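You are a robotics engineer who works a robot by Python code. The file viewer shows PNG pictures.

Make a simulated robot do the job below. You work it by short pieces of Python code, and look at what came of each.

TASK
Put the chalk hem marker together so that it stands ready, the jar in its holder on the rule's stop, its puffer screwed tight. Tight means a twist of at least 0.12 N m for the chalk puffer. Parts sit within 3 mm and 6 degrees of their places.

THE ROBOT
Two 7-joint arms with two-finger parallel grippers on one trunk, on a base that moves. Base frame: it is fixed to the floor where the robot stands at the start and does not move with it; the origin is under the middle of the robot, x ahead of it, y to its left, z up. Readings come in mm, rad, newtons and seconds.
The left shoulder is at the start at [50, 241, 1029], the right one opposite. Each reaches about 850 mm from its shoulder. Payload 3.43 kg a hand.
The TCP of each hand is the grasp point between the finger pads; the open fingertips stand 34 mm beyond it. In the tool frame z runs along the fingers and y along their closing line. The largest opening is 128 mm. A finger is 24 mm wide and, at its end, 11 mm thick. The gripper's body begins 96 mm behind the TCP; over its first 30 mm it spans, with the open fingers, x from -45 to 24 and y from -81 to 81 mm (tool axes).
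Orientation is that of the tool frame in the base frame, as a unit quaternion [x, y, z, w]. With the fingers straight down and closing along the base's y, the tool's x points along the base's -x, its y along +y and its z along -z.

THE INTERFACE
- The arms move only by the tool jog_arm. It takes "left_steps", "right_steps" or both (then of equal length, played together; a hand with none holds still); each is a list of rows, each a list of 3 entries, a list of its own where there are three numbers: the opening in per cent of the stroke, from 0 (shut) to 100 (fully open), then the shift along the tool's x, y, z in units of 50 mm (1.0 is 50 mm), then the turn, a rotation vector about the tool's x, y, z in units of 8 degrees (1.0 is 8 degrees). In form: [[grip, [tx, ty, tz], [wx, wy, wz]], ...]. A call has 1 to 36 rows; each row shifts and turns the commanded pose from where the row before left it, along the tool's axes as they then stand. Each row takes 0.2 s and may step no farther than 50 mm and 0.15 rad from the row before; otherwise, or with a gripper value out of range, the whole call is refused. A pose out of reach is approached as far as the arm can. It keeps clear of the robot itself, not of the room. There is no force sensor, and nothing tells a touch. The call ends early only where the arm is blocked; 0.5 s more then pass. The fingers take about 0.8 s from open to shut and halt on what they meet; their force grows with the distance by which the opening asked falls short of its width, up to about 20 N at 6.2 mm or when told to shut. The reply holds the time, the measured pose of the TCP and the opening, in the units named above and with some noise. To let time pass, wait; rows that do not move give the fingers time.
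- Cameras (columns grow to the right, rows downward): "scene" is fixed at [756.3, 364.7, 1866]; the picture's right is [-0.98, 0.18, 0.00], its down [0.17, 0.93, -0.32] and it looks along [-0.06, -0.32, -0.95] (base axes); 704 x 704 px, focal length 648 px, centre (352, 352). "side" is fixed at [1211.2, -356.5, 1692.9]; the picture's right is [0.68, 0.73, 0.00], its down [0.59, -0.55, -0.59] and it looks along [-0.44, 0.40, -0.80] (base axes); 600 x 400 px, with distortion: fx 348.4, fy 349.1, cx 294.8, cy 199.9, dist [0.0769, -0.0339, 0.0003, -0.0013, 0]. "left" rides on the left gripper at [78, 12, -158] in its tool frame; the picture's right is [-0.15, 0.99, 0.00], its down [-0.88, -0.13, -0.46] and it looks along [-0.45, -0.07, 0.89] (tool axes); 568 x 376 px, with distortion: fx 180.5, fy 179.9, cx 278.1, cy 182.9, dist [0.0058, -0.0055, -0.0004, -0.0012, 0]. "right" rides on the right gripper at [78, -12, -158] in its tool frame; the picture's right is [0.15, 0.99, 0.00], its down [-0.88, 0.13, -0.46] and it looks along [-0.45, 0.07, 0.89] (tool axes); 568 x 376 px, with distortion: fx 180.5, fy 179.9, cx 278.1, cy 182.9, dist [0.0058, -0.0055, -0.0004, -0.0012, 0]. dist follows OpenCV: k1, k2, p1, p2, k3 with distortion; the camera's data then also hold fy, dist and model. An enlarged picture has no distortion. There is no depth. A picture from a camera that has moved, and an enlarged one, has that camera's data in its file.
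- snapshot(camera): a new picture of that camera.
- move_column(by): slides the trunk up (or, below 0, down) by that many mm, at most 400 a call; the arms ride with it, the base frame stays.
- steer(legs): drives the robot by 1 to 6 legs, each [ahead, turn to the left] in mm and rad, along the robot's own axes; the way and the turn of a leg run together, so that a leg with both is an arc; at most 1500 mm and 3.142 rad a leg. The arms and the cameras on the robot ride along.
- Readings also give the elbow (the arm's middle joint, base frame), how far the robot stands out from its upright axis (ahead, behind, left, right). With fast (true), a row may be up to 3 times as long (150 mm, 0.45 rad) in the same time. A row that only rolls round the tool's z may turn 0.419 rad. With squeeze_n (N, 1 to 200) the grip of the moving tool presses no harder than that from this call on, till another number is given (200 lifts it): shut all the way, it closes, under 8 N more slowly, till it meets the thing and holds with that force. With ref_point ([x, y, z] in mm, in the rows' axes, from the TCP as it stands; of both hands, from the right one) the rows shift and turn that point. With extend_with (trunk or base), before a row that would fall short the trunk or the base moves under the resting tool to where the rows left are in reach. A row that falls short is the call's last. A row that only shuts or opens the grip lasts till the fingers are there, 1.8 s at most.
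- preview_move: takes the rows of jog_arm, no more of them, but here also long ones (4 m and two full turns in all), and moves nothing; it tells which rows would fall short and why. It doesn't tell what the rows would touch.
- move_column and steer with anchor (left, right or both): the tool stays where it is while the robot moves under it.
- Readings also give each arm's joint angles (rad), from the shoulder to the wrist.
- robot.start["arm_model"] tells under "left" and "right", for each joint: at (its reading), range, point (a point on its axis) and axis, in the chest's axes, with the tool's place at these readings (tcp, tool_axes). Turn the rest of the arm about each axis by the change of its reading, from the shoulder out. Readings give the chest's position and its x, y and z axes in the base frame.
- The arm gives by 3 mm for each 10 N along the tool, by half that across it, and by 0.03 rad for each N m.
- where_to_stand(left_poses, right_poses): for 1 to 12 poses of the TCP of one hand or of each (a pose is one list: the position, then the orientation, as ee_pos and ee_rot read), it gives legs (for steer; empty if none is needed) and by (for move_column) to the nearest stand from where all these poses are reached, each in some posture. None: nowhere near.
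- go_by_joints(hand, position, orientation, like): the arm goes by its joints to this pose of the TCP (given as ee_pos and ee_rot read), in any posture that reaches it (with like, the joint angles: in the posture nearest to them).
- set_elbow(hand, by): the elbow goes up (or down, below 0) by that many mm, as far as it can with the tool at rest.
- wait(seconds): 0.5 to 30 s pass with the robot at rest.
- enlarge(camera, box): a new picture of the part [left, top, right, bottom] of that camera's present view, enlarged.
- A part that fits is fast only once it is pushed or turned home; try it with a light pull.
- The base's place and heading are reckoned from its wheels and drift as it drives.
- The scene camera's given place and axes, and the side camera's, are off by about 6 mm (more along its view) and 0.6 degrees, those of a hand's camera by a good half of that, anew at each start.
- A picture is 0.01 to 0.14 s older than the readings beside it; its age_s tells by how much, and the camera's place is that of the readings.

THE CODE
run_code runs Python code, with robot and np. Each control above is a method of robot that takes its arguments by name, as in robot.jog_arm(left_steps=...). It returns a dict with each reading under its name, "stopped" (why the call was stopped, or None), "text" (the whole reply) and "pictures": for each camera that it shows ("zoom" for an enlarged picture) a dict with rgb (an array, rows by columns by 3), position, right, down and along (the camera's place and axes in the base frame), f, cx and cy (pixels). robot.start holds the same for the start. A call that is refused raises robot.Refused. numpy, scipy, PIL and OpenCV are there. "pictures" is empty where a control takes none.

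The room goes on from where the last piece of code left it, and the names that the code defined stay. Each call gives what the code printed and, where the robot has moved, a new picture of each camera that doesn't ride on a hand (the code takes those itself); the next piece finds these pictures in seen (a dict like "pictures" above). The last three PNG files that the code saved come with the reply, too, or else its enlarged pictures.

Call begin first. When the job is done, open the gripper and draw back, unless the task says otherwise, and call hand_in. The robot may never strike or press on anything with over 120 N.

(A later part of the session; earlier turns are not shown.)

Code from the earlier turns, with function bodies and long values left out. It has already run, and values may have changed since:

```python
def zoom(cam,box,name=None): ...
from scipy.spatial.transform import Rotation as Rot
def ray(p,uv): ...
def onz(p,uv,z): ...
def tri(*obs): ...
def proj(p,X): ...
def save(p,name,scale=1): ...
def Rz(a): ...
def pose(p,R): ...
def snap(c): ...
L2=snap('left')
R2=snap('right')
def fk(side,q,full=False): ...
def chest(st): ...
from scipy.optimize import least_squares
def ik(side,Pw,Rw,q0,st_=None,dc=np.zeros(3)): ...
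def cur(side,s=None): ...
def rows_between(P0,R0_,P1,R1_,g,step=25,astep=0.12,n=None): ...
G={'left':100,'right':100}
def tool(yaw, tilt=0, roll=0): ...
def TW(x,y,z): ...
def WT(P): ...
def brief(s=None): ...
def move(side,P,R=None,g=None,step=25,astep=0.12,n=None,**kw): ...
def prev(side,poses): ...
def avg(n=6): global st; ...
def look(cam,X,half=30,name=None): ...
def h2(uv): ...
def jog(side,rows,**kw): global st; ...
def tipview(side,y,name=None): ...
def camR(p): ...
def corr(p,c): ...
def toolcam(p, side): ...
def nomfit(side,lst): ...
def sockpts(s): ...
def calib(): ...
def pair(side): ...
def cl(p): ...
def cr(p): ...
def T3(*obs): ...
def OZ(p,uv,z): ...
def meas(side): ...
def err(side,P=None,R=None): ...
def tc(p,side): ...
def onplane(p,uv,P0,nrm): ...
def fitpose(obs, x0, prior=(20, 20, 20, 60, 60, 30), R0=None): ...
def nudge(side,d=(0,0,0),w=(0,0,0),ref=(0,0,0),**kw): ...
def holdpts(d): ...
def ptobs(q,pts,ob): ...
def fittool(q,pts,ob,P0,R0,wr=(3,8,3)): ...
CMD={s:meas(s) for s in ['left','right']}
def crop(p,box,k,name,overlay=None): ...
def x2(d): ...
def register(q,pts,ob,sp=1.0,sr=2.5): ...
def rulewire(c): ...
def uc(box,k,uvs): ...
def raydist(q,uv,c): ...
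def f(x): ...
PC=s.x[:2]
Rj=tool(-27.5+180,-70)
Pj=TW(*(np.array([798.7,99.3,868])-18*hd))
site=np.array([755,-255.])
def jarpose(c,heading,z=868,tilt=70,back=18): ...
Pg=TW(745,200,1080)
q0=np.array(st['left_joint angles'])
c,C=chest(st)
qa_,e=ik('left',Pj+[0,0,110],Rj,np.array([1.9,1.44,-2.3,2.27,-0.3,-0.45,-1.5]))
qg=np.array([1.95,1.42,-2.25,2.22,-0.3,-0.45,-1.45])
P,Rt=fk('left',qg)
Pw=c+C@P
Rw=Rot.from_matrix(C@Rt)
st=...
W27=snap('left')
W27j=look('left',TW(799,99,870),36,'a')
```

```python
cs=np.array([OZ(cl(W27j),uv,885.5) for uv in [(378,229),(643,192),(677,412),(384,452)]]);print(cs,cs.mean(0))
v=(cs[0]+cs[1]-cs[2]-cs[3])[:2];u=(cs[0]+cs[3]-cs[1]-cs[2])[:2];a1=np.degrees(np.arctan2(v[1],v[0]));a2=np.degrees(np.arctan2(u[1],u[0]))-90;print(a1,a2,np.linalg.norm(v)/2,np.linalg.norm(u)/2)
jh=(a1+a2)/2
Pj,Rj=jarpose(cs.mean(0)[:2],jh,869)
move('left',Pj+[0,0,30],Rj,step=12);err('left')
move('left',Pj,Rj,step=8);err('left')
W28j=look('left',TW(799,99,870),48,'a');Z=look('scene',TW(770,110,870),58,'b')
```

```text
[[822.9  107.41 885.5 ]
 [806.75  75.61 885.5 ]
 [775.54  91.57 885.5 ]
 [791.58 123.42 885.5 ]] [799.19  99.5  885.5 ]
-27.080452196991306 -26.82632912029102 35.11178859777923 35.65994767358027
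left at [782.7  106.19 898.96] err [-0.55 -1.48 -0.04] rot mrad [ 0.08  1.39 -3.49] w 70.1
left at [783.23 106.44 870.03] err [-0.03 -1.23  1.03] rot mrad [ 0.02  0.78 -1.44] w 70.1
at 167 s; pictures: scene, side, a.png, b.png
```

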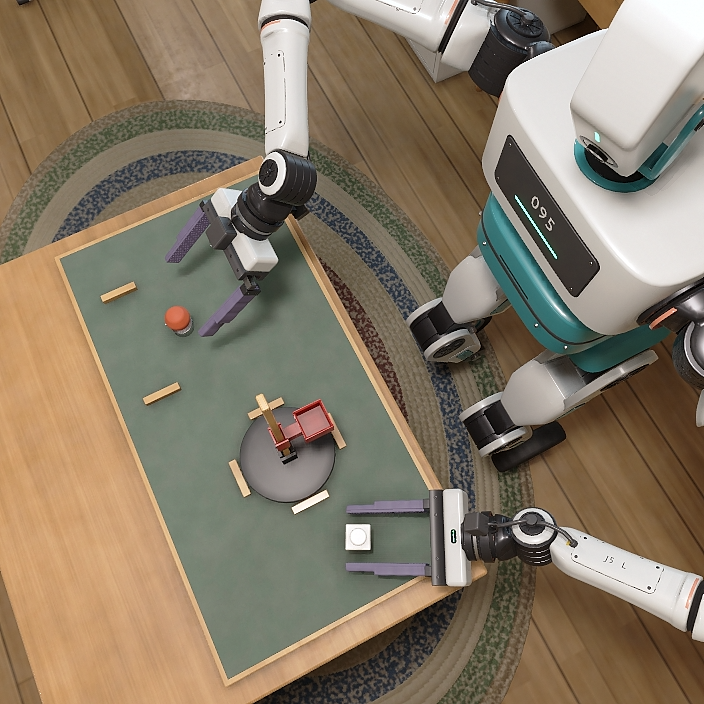

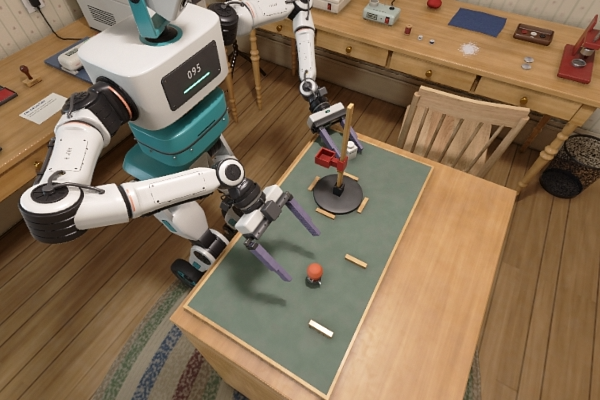

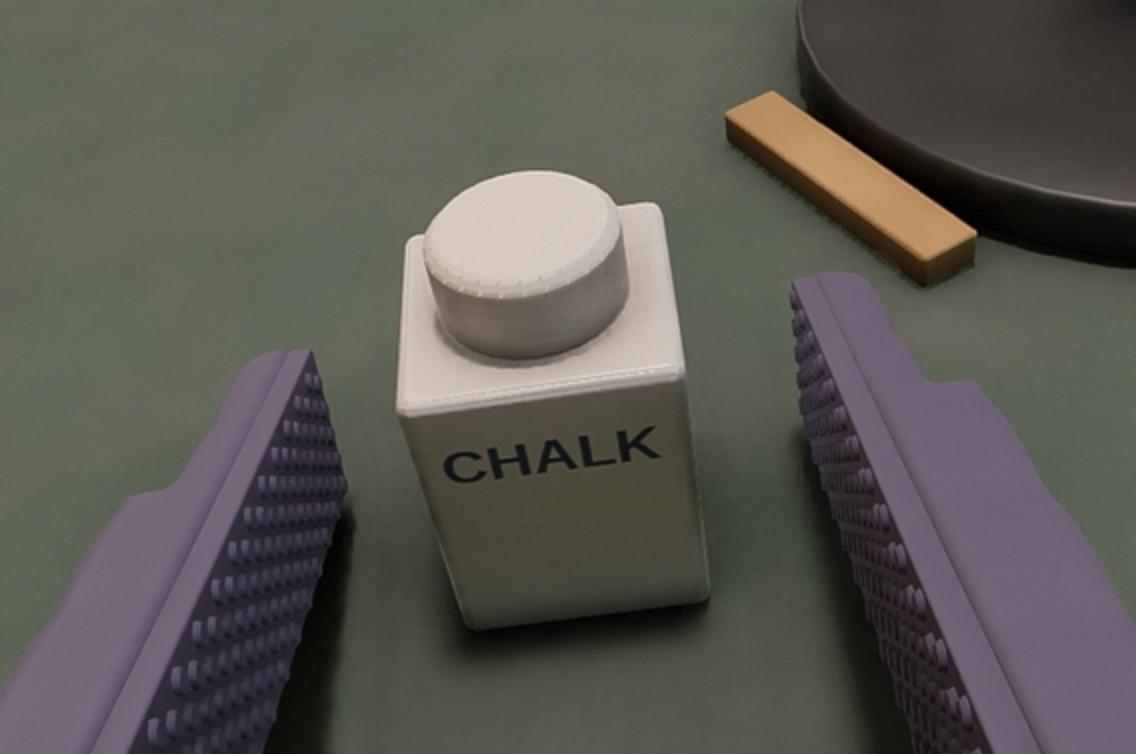

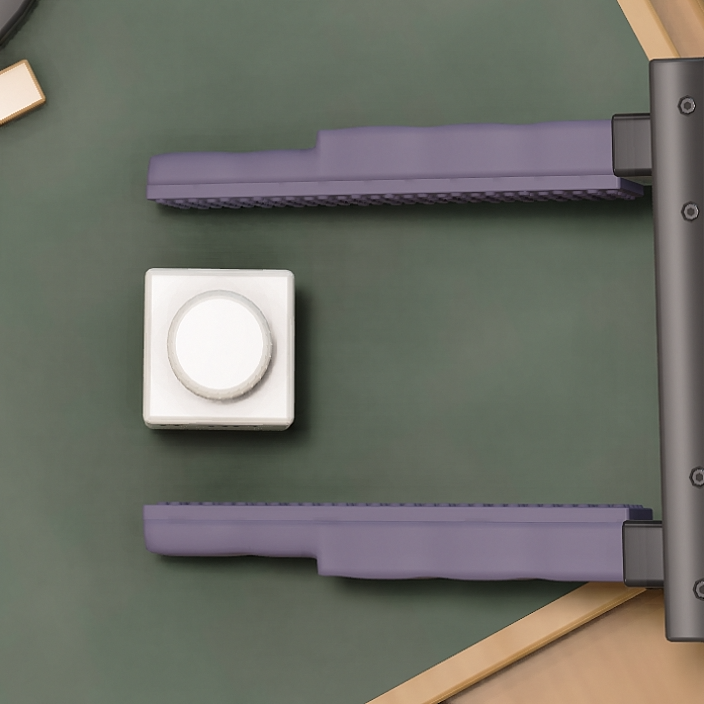

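```python
move('left',CMD['left'][0],g=0);G3=err('left')
W29j=look('left',TW(799,99,870),48,'a')
Rp=tool(0,0)
move('right',TW(PC[0],PC[1],990),Rp,g=55);err('right');brief()
cp=[jarpose(cs.mean(0)[:2],jh,910),jarpose((720,40),-35,910),jarpose((715,-150),-45,910),jarpose(site,-45,910),jarpose(site,-45,869)]
prev('left',cp)
V29=look('right',TW(PC[0],PC[1],870),32,'b')
```

```text
left at [783.18 106.42 870.04] err [-0.08 -1.26  1.04] rot mrad [-0.09  2.05 -0.64] w 35.3
right at [ 908.   -339.85  988.64] err [ 1.19 -0.71 -1.36] rot mrad [-1.37  4.13 -0.95] w 71.0
left [783.75 106.69 870.7 ] w 35.3 q [1.251, 1.311, -1.957, 2.115, -0.756, -0.471, -1.086]
right [ 907.09 -341.05  988.6 ] w 71.0 q [1.794, 0.295, -1.829, 0.745, -1.286, 1.604, -2.716]
10 every row is in reach
at 170 s; pictures: scene, side, a.png, b.png
```

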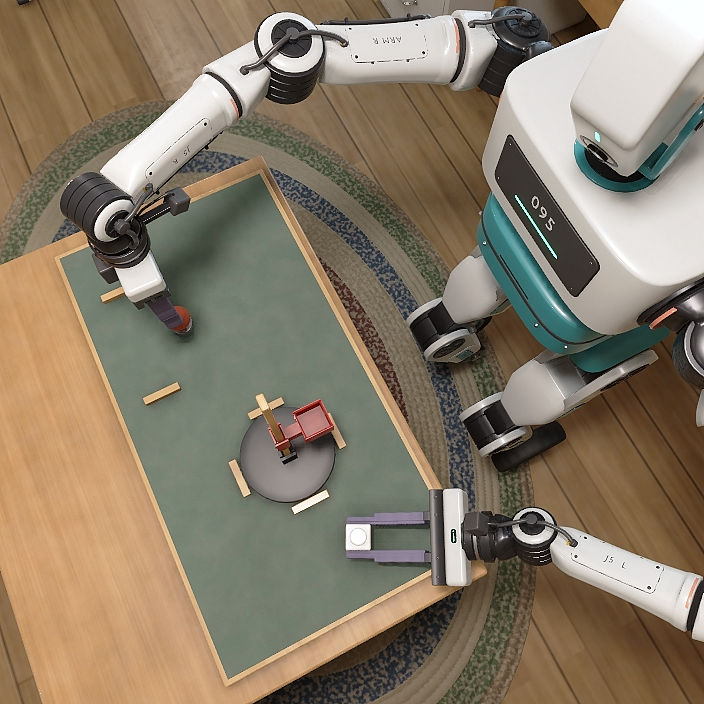

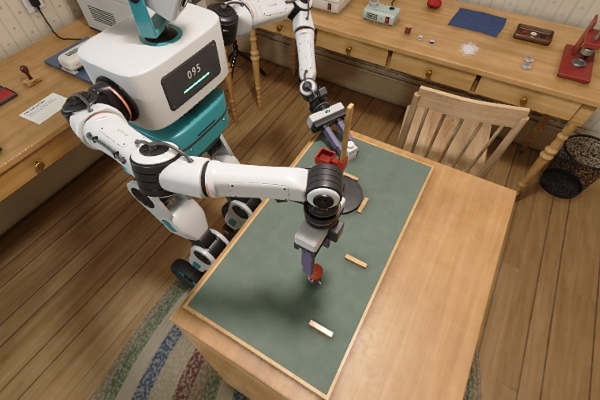

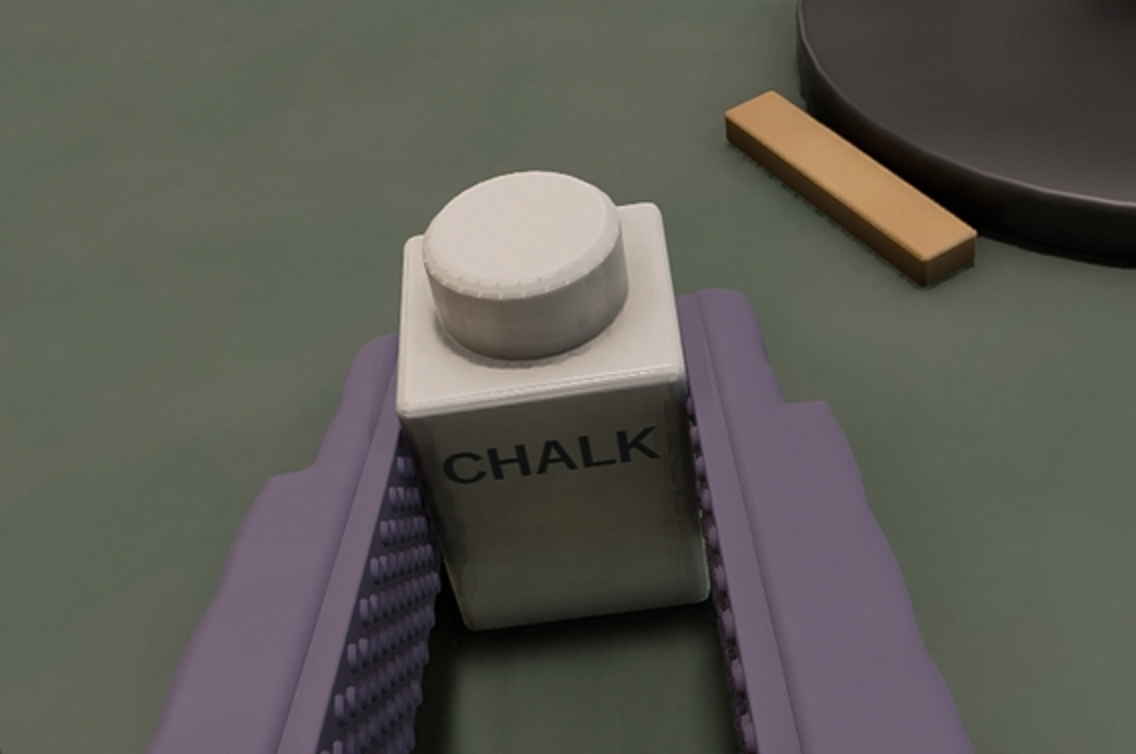

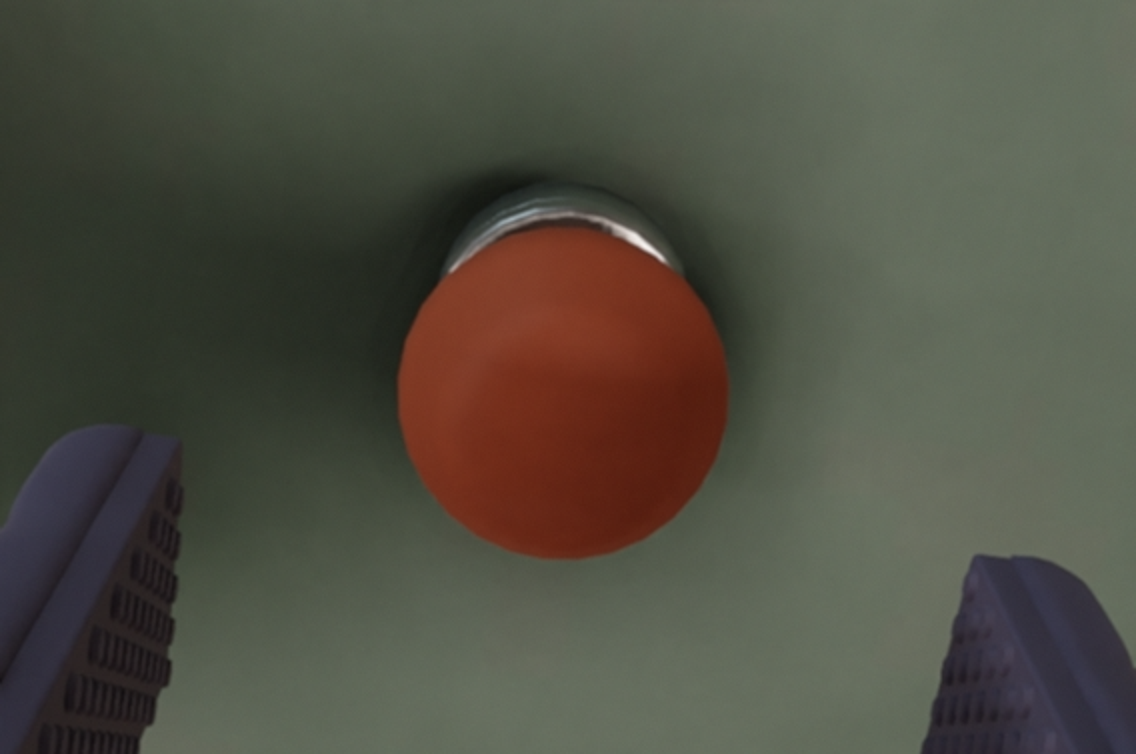

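```python
for P,R in cp[:4]:
    ok=move('left',P,R,step=18,astep=0.06);err('left')
    if not ok: break
brief()
if ok:
    move('left',cp[4][0]+[0,0,6],cp[4][1],step=8);err('left')
W30j=look('left',TW(site[0],site[1],875),48,'a')
```

```text
left at [783.31 107.02 909.81] err [ 0.06 -0.66 -0.19] rot mrad [ 0.18  2.25 -1.55] w 35.3
left at [704.9   50.73 910.44] err [-0.46  0.4   0.44] rot mrad [-2.04  5.71  0.56] w 35.3
left at [ 702.37 -138.16  911.35] err [ 0.   -0.87  1.35] rot mrad [4.22 8.45 6.18] w 35.3
left at [ 744.71 -242.25  910.58] err [2.33 0.06 0.58] rot mrad [2.76 7.17 5.61] w 35.3
left [ 744.83 -242.52  911.5 ] w 35.3 q [1.337, 0.36, -1.894, 2.023, -0.127, -0.927, -1.51]
right [ 908.79 -339.89  989.1 ] w 71.0 q [1.791, 0.298, -1.831, 0.752, -1.29, 1.597, -2.71]
left at [ 743.24 -243.05  875.5 ] err [ 0.86 -0.74  0.5 ] rot mrad [2.07 7.88 5.23] w 35.3
at 178 s; pictures: scene, side, a.png
```

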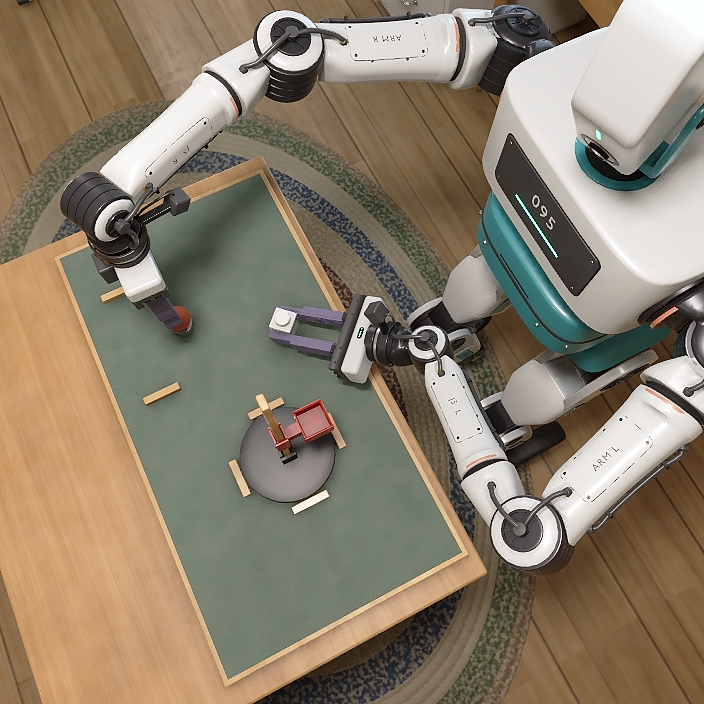

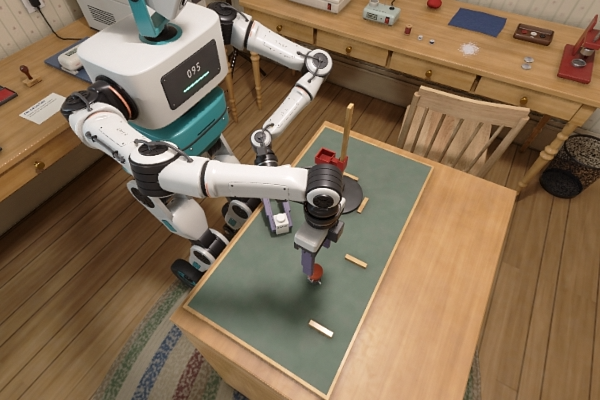

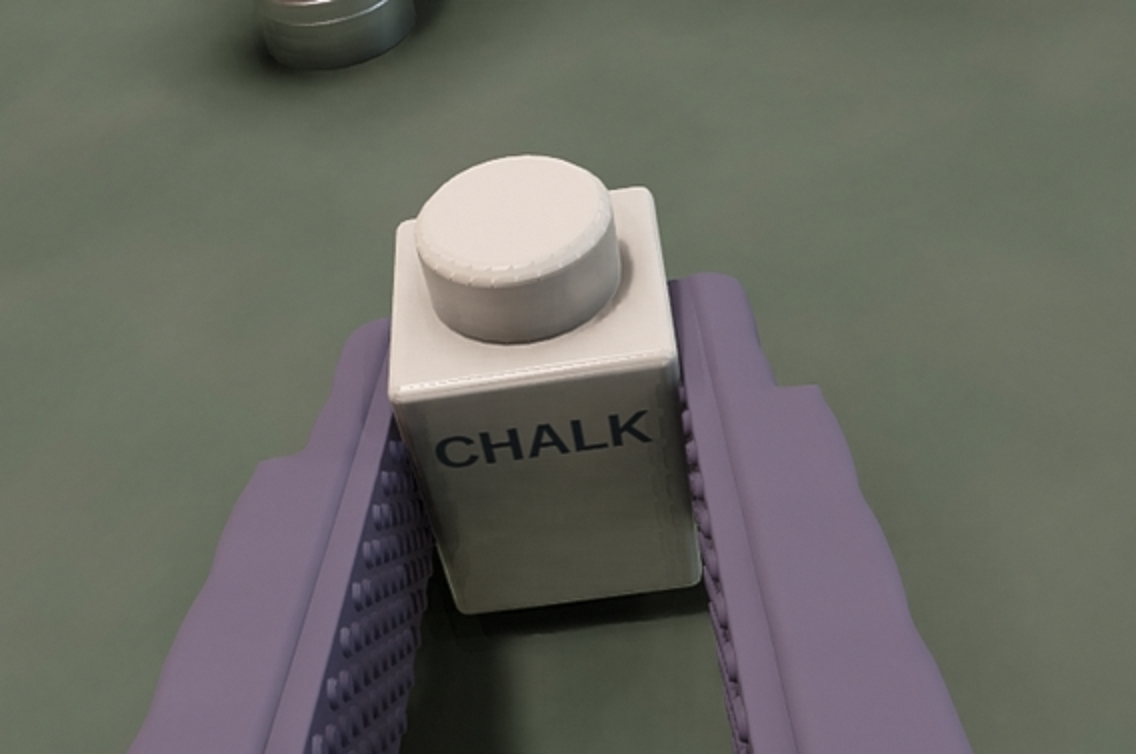

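```python
nudge('left',(0,0,-3),(-2,-6,0),n=2);err('left')
for dz in [1.5,1.5,1]:
    nudge('left',(0,0,-dz),n=1);err('left')
q=cr(V29)
def fitcircle(q,uvs,z):
    X=np.array([OZ(q,uv,z)[:2] for uv in uvs]);s=least_squares(lambda x:np.linalg.norm(X-x[:2],axis=1)-x[2],np.r_[X.mean(0),18]);return s.x,np.std(s.fun)
print(fitcircle(q,[(397,388),(729,398),(560,560),(560,226),(440,280),(686,280),(440,505),(680,510)],883.5))
CMD['right']=meas('right')
move('right',TW(PC[0],PC[1],935),Rp,step=15);err('right')
move('right',TW(PC[0],PC[1],899),Rp,step=10);err('right')
P,R=cur('right')
V31=look('right',TW(PC[0],PC[1],875),36,'a');W31=look('left',TW(PC[0],PC[1],880),32,'b')
```

```text
left at [ 743.17 -242.4   873.  ] err [ 0.8 -0.1  1. ] rot mrad [0.05 6.17 3.25] w 35.3
left at [ 742.91 -243.14  872.64] err [ 0.54 -0.83  2.14] rot mrad [1.1  5.44 5.02] w 35.3
left at [ 742.74 -243.67  870.21] err [ 0.37 -1.36  1.21] rot mrad [-0.17  5.22  3.8 ] w 35.3
left at [ 742.74 -243.65  870.1 ] err [ 0.37 -1.35  2.1 ] rot mrad [-0.11  5.26  3.86] w 35.3
(array([ 908.36, -339.02,   20.68]), np.float64(0.19899788024978976))
right at [ 906.83 -338.8   935.94] err [0.03 0.34 0.94] rot mrad [ 4.55 -0.01  4.79] w 71.0
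right at [ 908.06 -338.21  899.38] err [1.26 0.92 0.38] rot mrad [ 5.9  -0.03  4.93] w 71.0
at 183 s; pictures: scene, side, a.png, b.png
```

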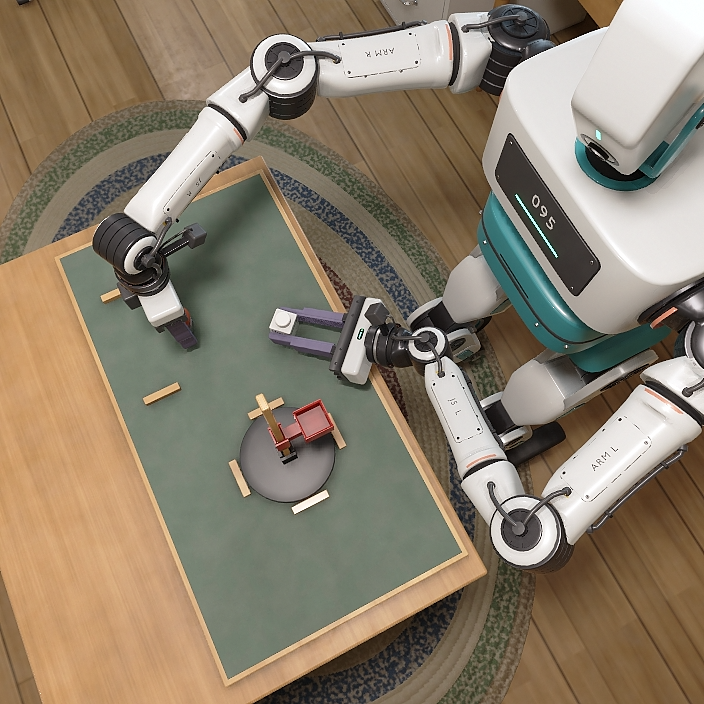

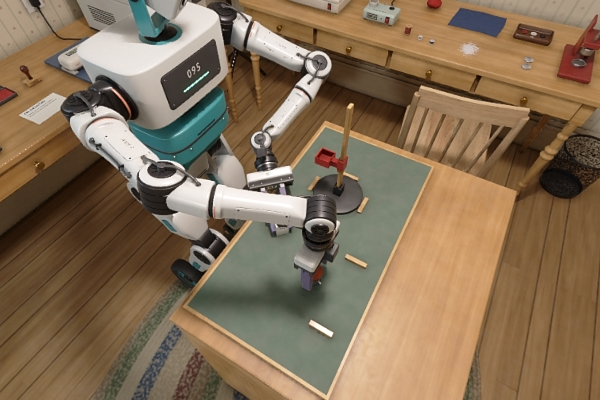

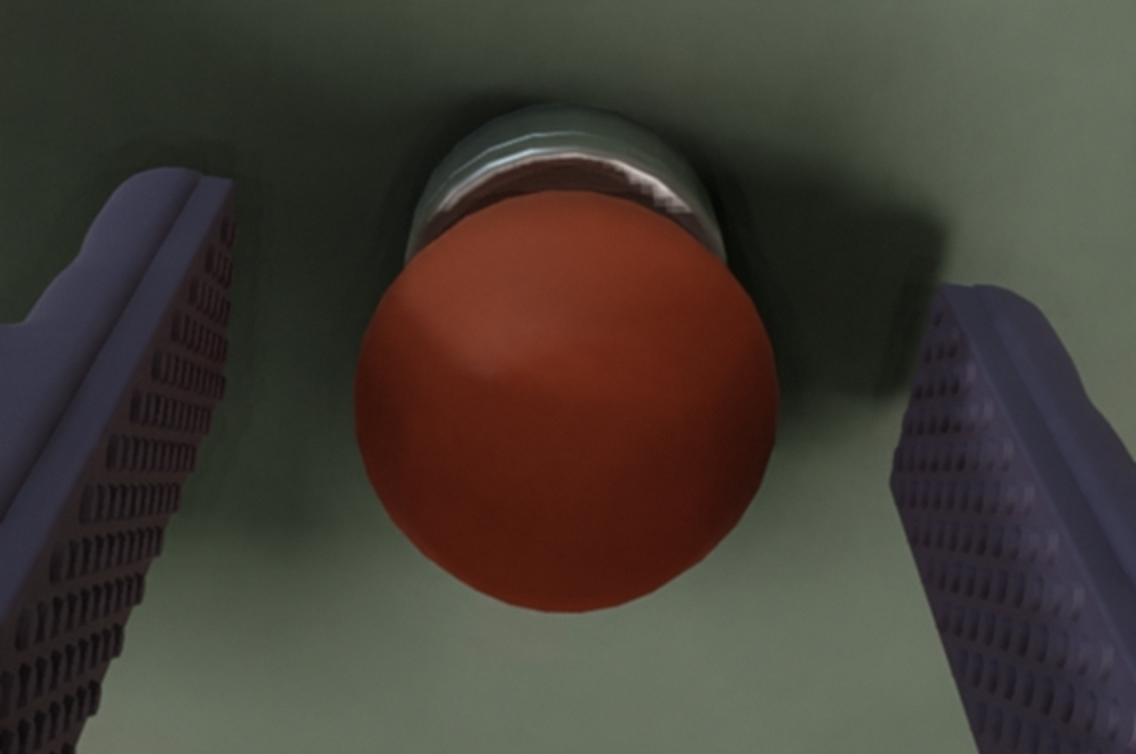

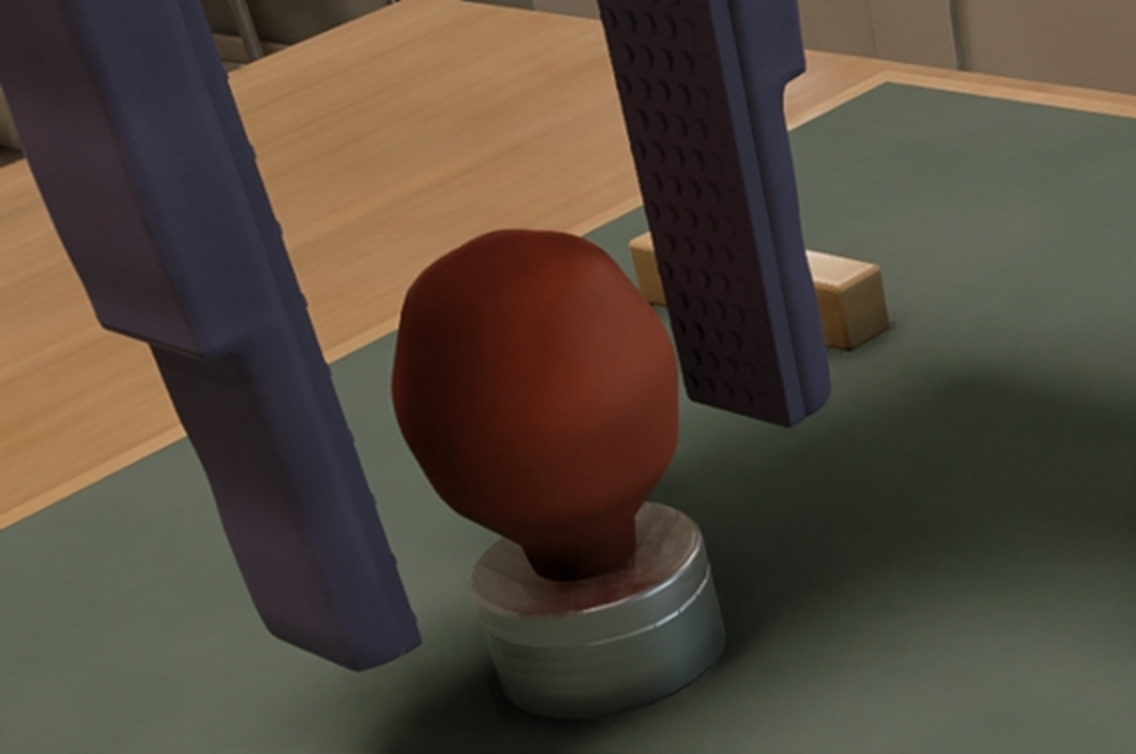

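```python
Pm,Rm=meas('right')
tips={(i,j):Pm+Rm.apply([i*11.8,j*(71/2+1),34]) for i in (1,-1) for j in (1,-1)}
print({k:proj(cl(W31),v)[0]*2+.5 for k,v in tips.items()})
ql=register(cl(W31),tips,{(1,1):(422,645),(1,-1):(791,428),(-1,-1):(688,399)},2,3)
qr=dict(tc(V31,'right'));qr['position']=Pm+Rm.apply(qr['position'])
for k in ['right','down','along']: qr[k]=Rm.apply(qr[k])
def f(x):
    c=x[:2];res=[]
    for uv in [(430,185),(470,133),(520,108),(570,103),(630,118),(690,167)]: res.append(np.linalg.norm(OZ(qr,uv,x[2])[:2]-c)-x[3])
    for uv in [(520,709),(575,719),(640,706),(700,677),(724,652)]: res.append(np.linalg.norm(OZ(ql,uv,x[2])[:2]-c)-x[3])
    for q,uv in [(ql,(482,625)),(ql,(718,595))]: res.append(abs(raydist(q,uv,c)[0])-x[3])
    for q,uv in [(ql,(392,385)),(ql,(677,360))]: res.append(abs(raydist(q,uv,c)[0])-x[4])
    for uv in [(355,400),(779,410)]: res.append(abs(raydist(qr,uv,c)[0])-x[4])
    return res
s=least_squares(f,[907,-339,841,17.8,20]);print(s.x,s.fun)
off=s.x[:2]-WT(Pm+Rm.apply([0,0,16]))[:2];print(off)
```

```text
{(1, 1): array([416.77, 637.99]), (1, -1): array([787.18, 422.57]), (-1, 1): array([318.27, 598.37]), (-1, -1): array([684.58, 394.71])}
reg [-0.66 -0.97 -0.21 -0.75 -0.24  1.07] rms 0.2364466255443805
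[ 907.5  -339.2   841.8    18.04   19.73] [-0.44  0.1   0.2   0.08 -0.08 -0.24  0.47  0.34 -0.45 -0.19  0.18  0.02  0.03 -0.27  0.48 -0.14 -0.08]
[-0.56 -1.08]
at 183 s; pictures: none, as the robot has not moved
```

```python
nudge('right',(off[0],off[1],0),(-5,0,0),(0,0,16),n=1);err('right')
move('right',CMD['right'][0],g=0,squeeze_n=10);jog('right',[[0,[0,0,0],[0,0,0]]]*3);G4=err('right')
W32=look('left',TW(PC[0],PC[1],880),32,'a')
nudge('right',(0,0,30),step=8);nudge('right',(0,0,55),step=15);err('right')
P,R=cur('right')
W32b=look('left',P+[0,0,-25],32,'b');V32=look('right',P+[0,0,-25],36,'c')
```

```text
right at [ 906.2  -339.25  900.99] err [-0.04  0.89  1.99] rot mrad [11.51 -0.66  5.01] w 71.0
right at [ 907.07 -339.63  900.89] err [0.83 0.5  1.89] rot mrad [-0.1  -4.85  5.79] w 39.4
right at [ 904.76 -338.94  984.93] err [-1.49  1.19  0.93] rot mrad [ 1.03 -5.14  6.05] w 39.4
at 188 s; pictures: scene, side, a.png, b.png, c.png
```

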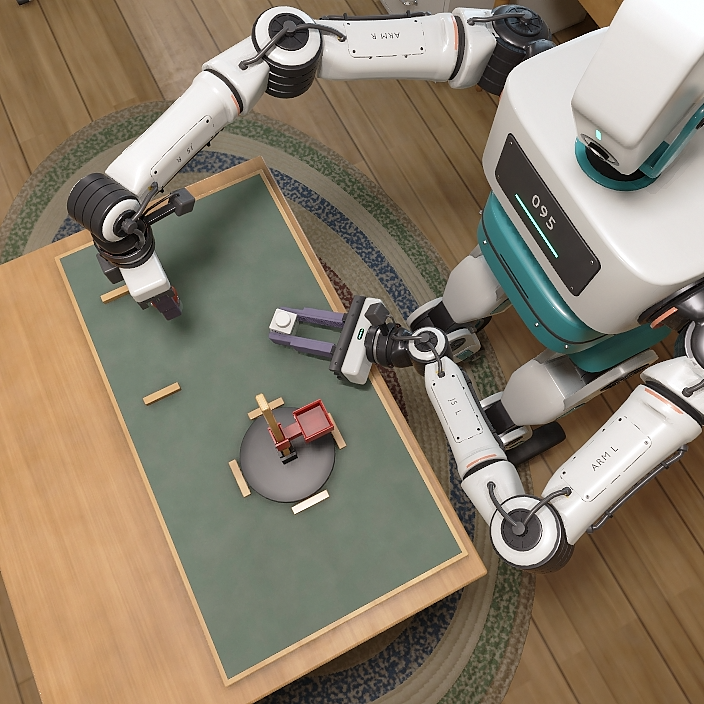

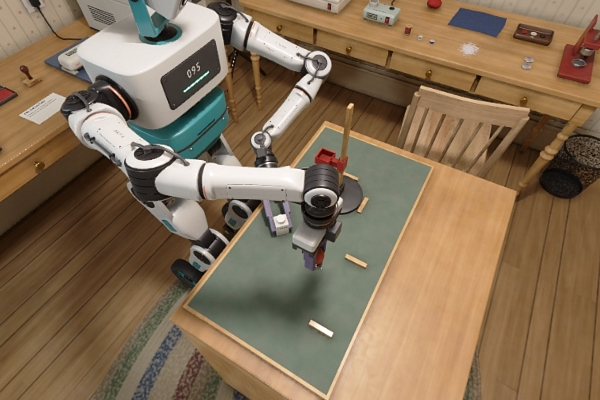

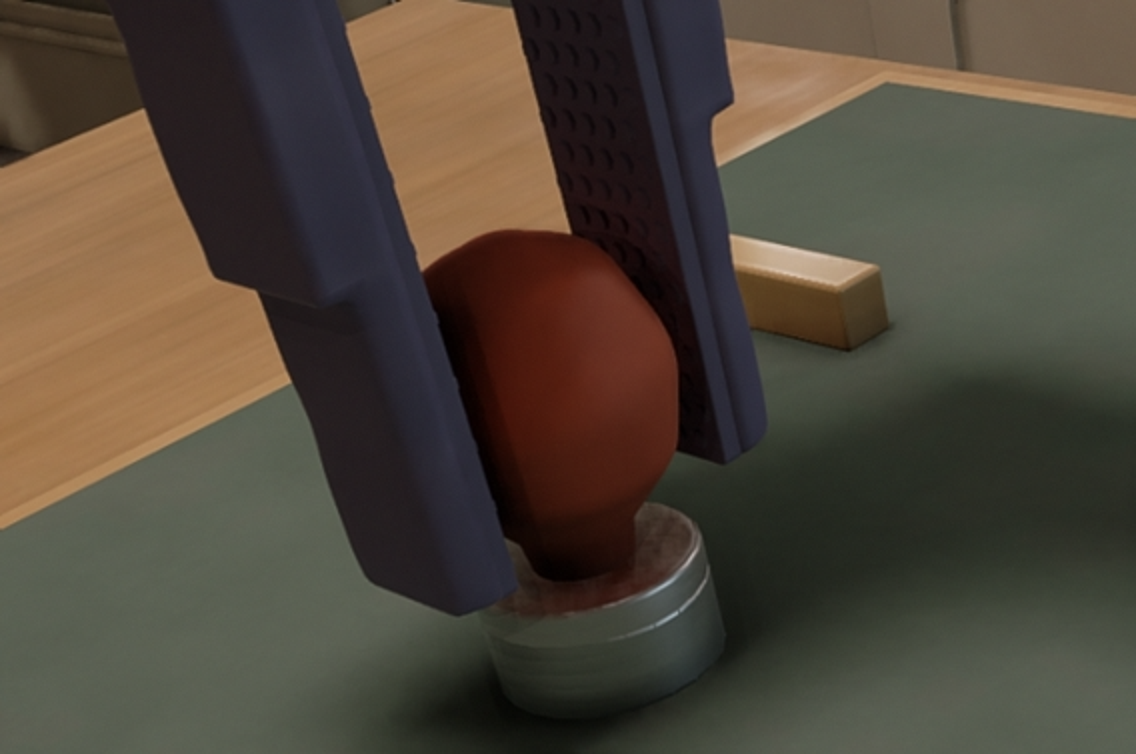

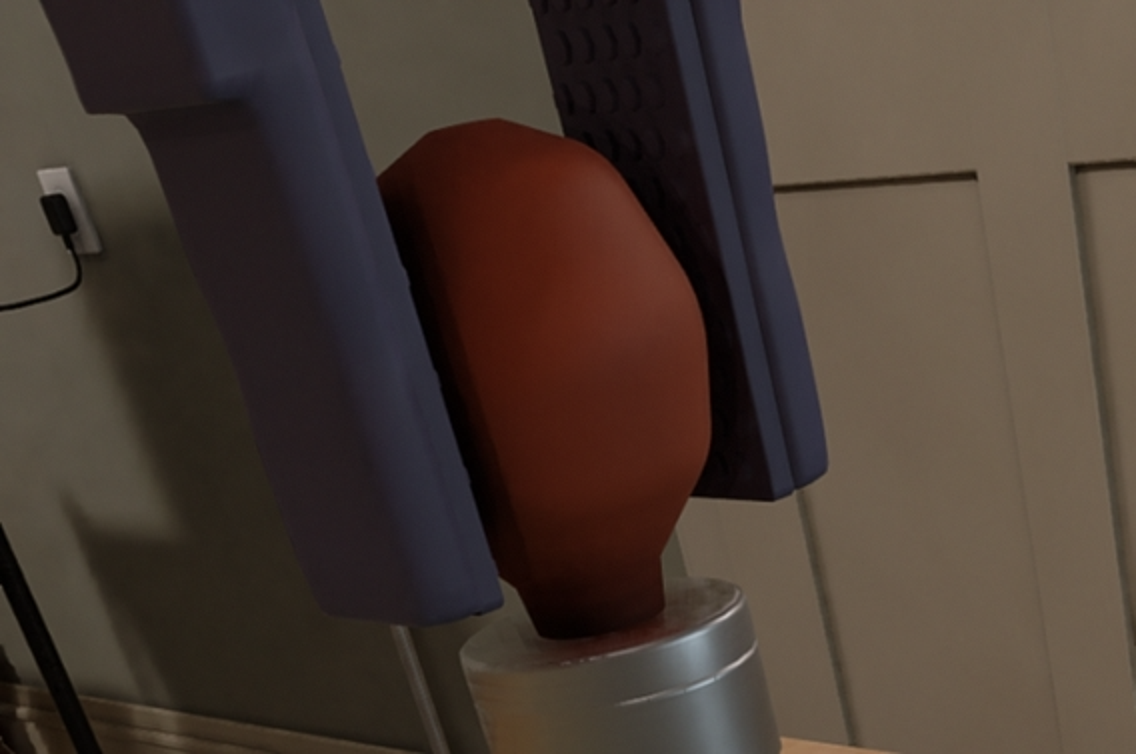

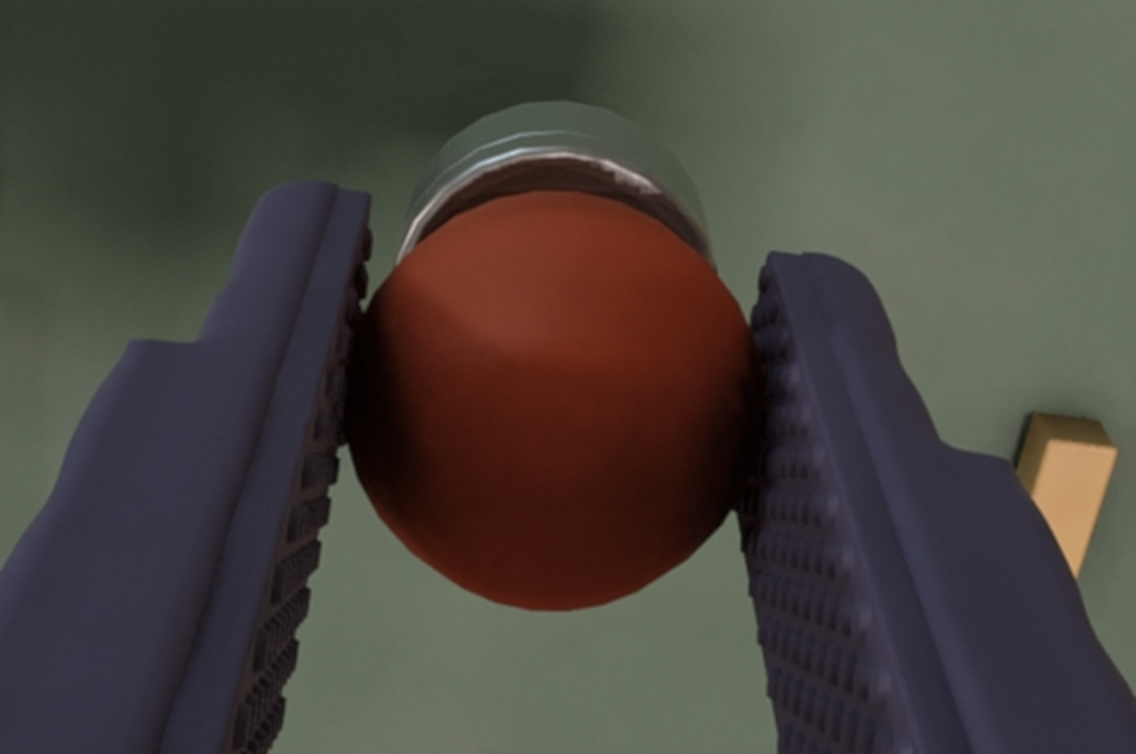

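```python
JC=np.array([755.4,-256.3])
move('right',TW(JC[0],JC[1],985),Rp,step=18)
CMD['right']=err('right')
move('right',TW(JC[0],JC[1],969),Rp,step=8);err('right');brief()
def roll(deg,step=12,dz=0,g=None,**kw):
    n=int(np.ceil(abs(deg)/step));g=G['right'] if g is None else g
    return jog('right',[[g,[0,0,dz/n/50],[0,0,deg/n/8]]]*n,**kw)
def jarlook(name=None,half=36): return look('left',TW(JC[0],JC[1],903),half,name)
A0=jarlook('a');VA0=look('right',TW(JC[0],JC[1],900),36)
roll(90);err('right');A90=jarlook('b');VA90=look('right',TW(JC[0],JC[1],900),36)
roll(90);err('right');A180=jarlook('c');VA180=look('right',TW(JC[0],JC[1],900),36);brief()
```

```text
right at [ 756.33 -255.21  985.22] err [0.83 1.13 0.22] rot mrad [ 8.91 -4.44  1.08] w 39.4
right at [ 754.5  -257.95  969.66] err [-1.01 -1.62  0.66] rot mrad [0.31 0.91 2.38] w 39.4
left [ 742.95 -244.26  870.6 ] w 35.3 q [1.232, 0.346, -1.92, 1.941, -0.265, -0.895, -1.47]
right [ 753.53 -258.15  969.6 ] w 39.4 q [1.897, 0.527, -1.834, 1.662, -1.297, 1.456, -2.066]
right at [ 753.69 -257.54  969.46] err [-1.82 -1.2   0.46] rot mrad [-7.58 -3.06  3.59] w 39.4
right at [ 753.5  -258.19  968.34] err [-2.   -1.85 -0.66] rot mrad [-4.78  5.13  4.04] w 39.4
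left [ 742.98 -244.16  870.6 ] w 35.3 q [1.237, 0.347, -1.918, 1.944, -0.26, -0.897, -1.473]
right [ 753.51 -257.52  968.  ] w 39.4 q [2.143, 0.421, -2.175, 1.656, -1.051, 1.236, 0.977]
at 196 s; pictures: scene, side, a.png, b.png, c.png
```

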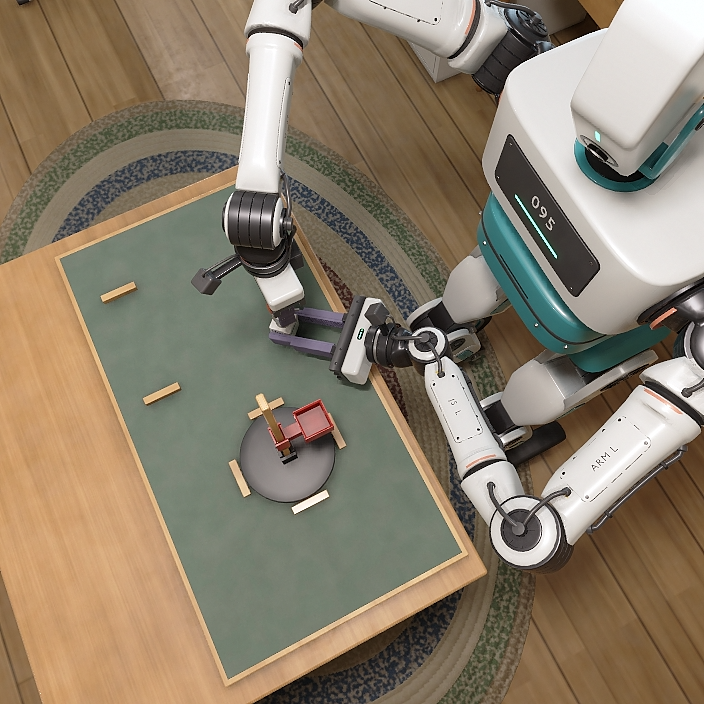

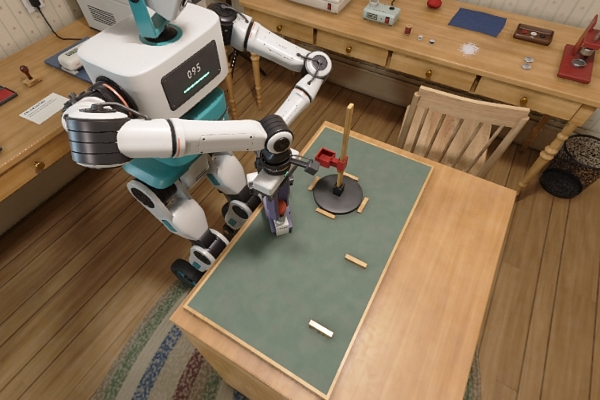

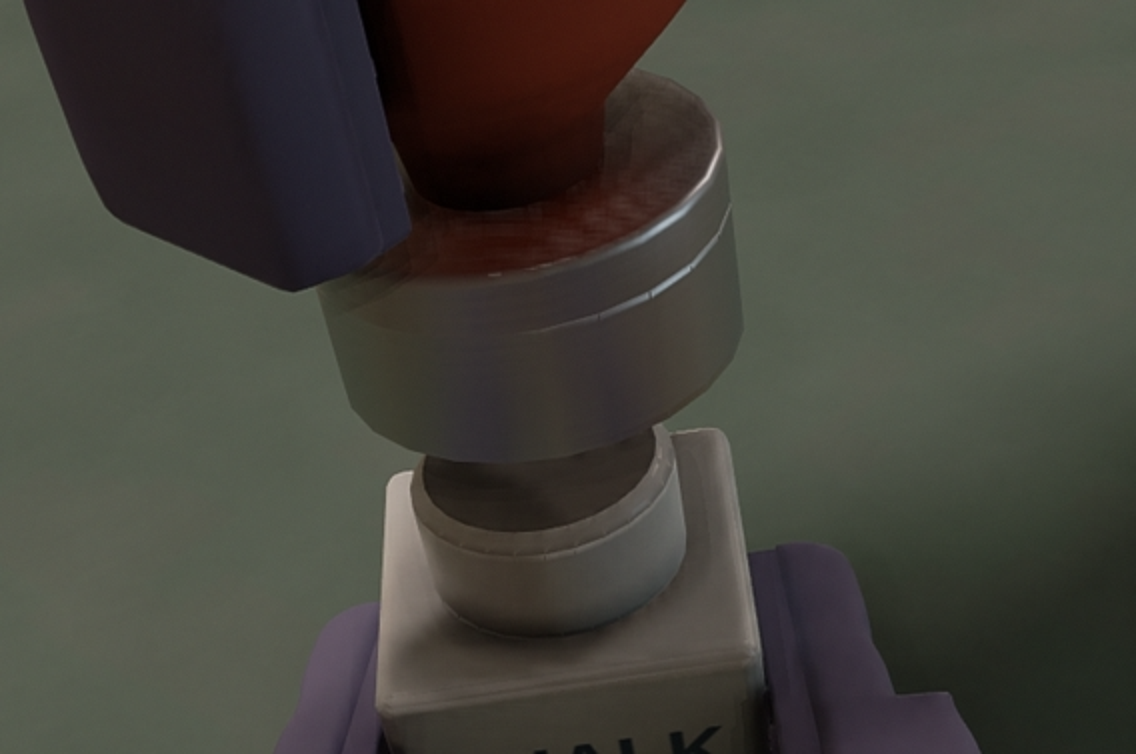

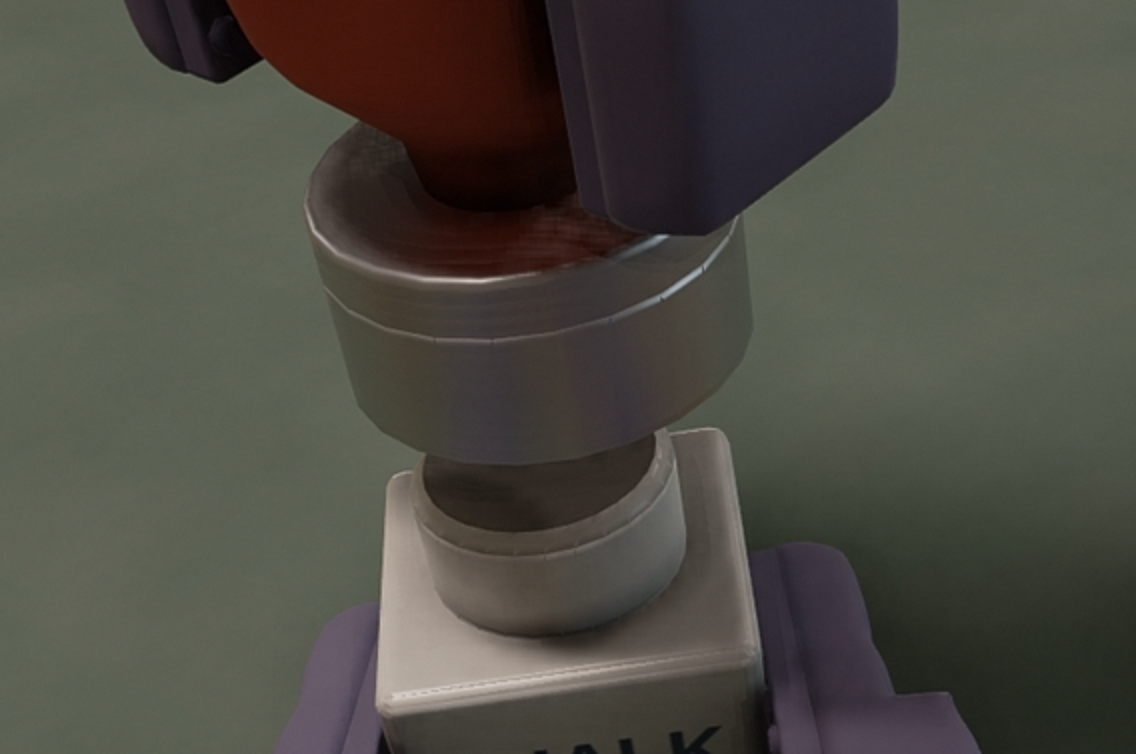

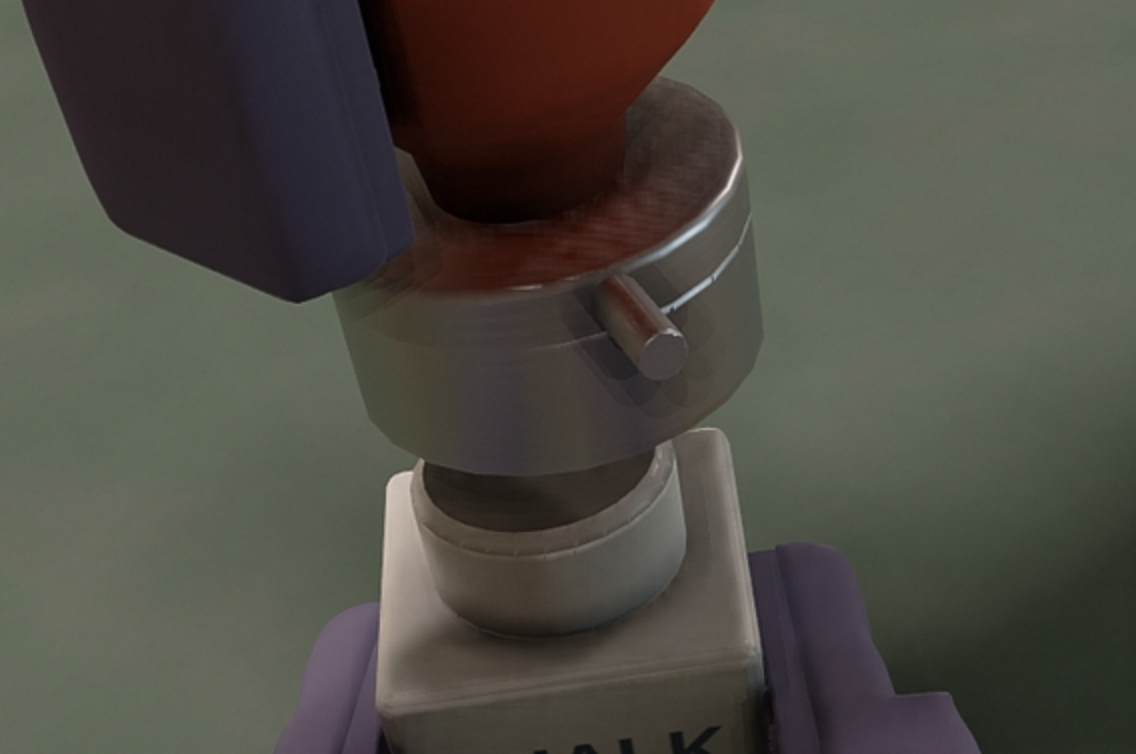

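```python
roll(-215,step=15);brief()
nudge('right',(1.5,1.5,-6),n=2);err('right')
print([l for l in st['text'].split('\n') if 'allow' in l])
A1=jarlook('a');VA1=look('right',TW(JC[0],JC[1],900),36,'b');DA1=look('side',TW(JC[0],JC[1],905),33,'c')
```

```text
left [ 742.86 -244.23  870.7 ] w 35.3 q [1.241, 0.347, -1.916, 1.95, -0.255, -0.899, -1.475]
right [ 752.7  -256.75  969.7 ] w 39.4 q [1.874, 0.529, -1.792, 1.662, -1.318, 1.489, -2.662]
right at [ 754.93 -255.05  962.67] err [-2.07 -0.21 -0.33] rot mrad [-6.3  -0.57 -1.4 ] w 39.4
["right joints allow a turn about the tool's z of: [5.934, -0.349]"]
at 200 s; pictures: scene, side, a.png, b.png, c.png
```

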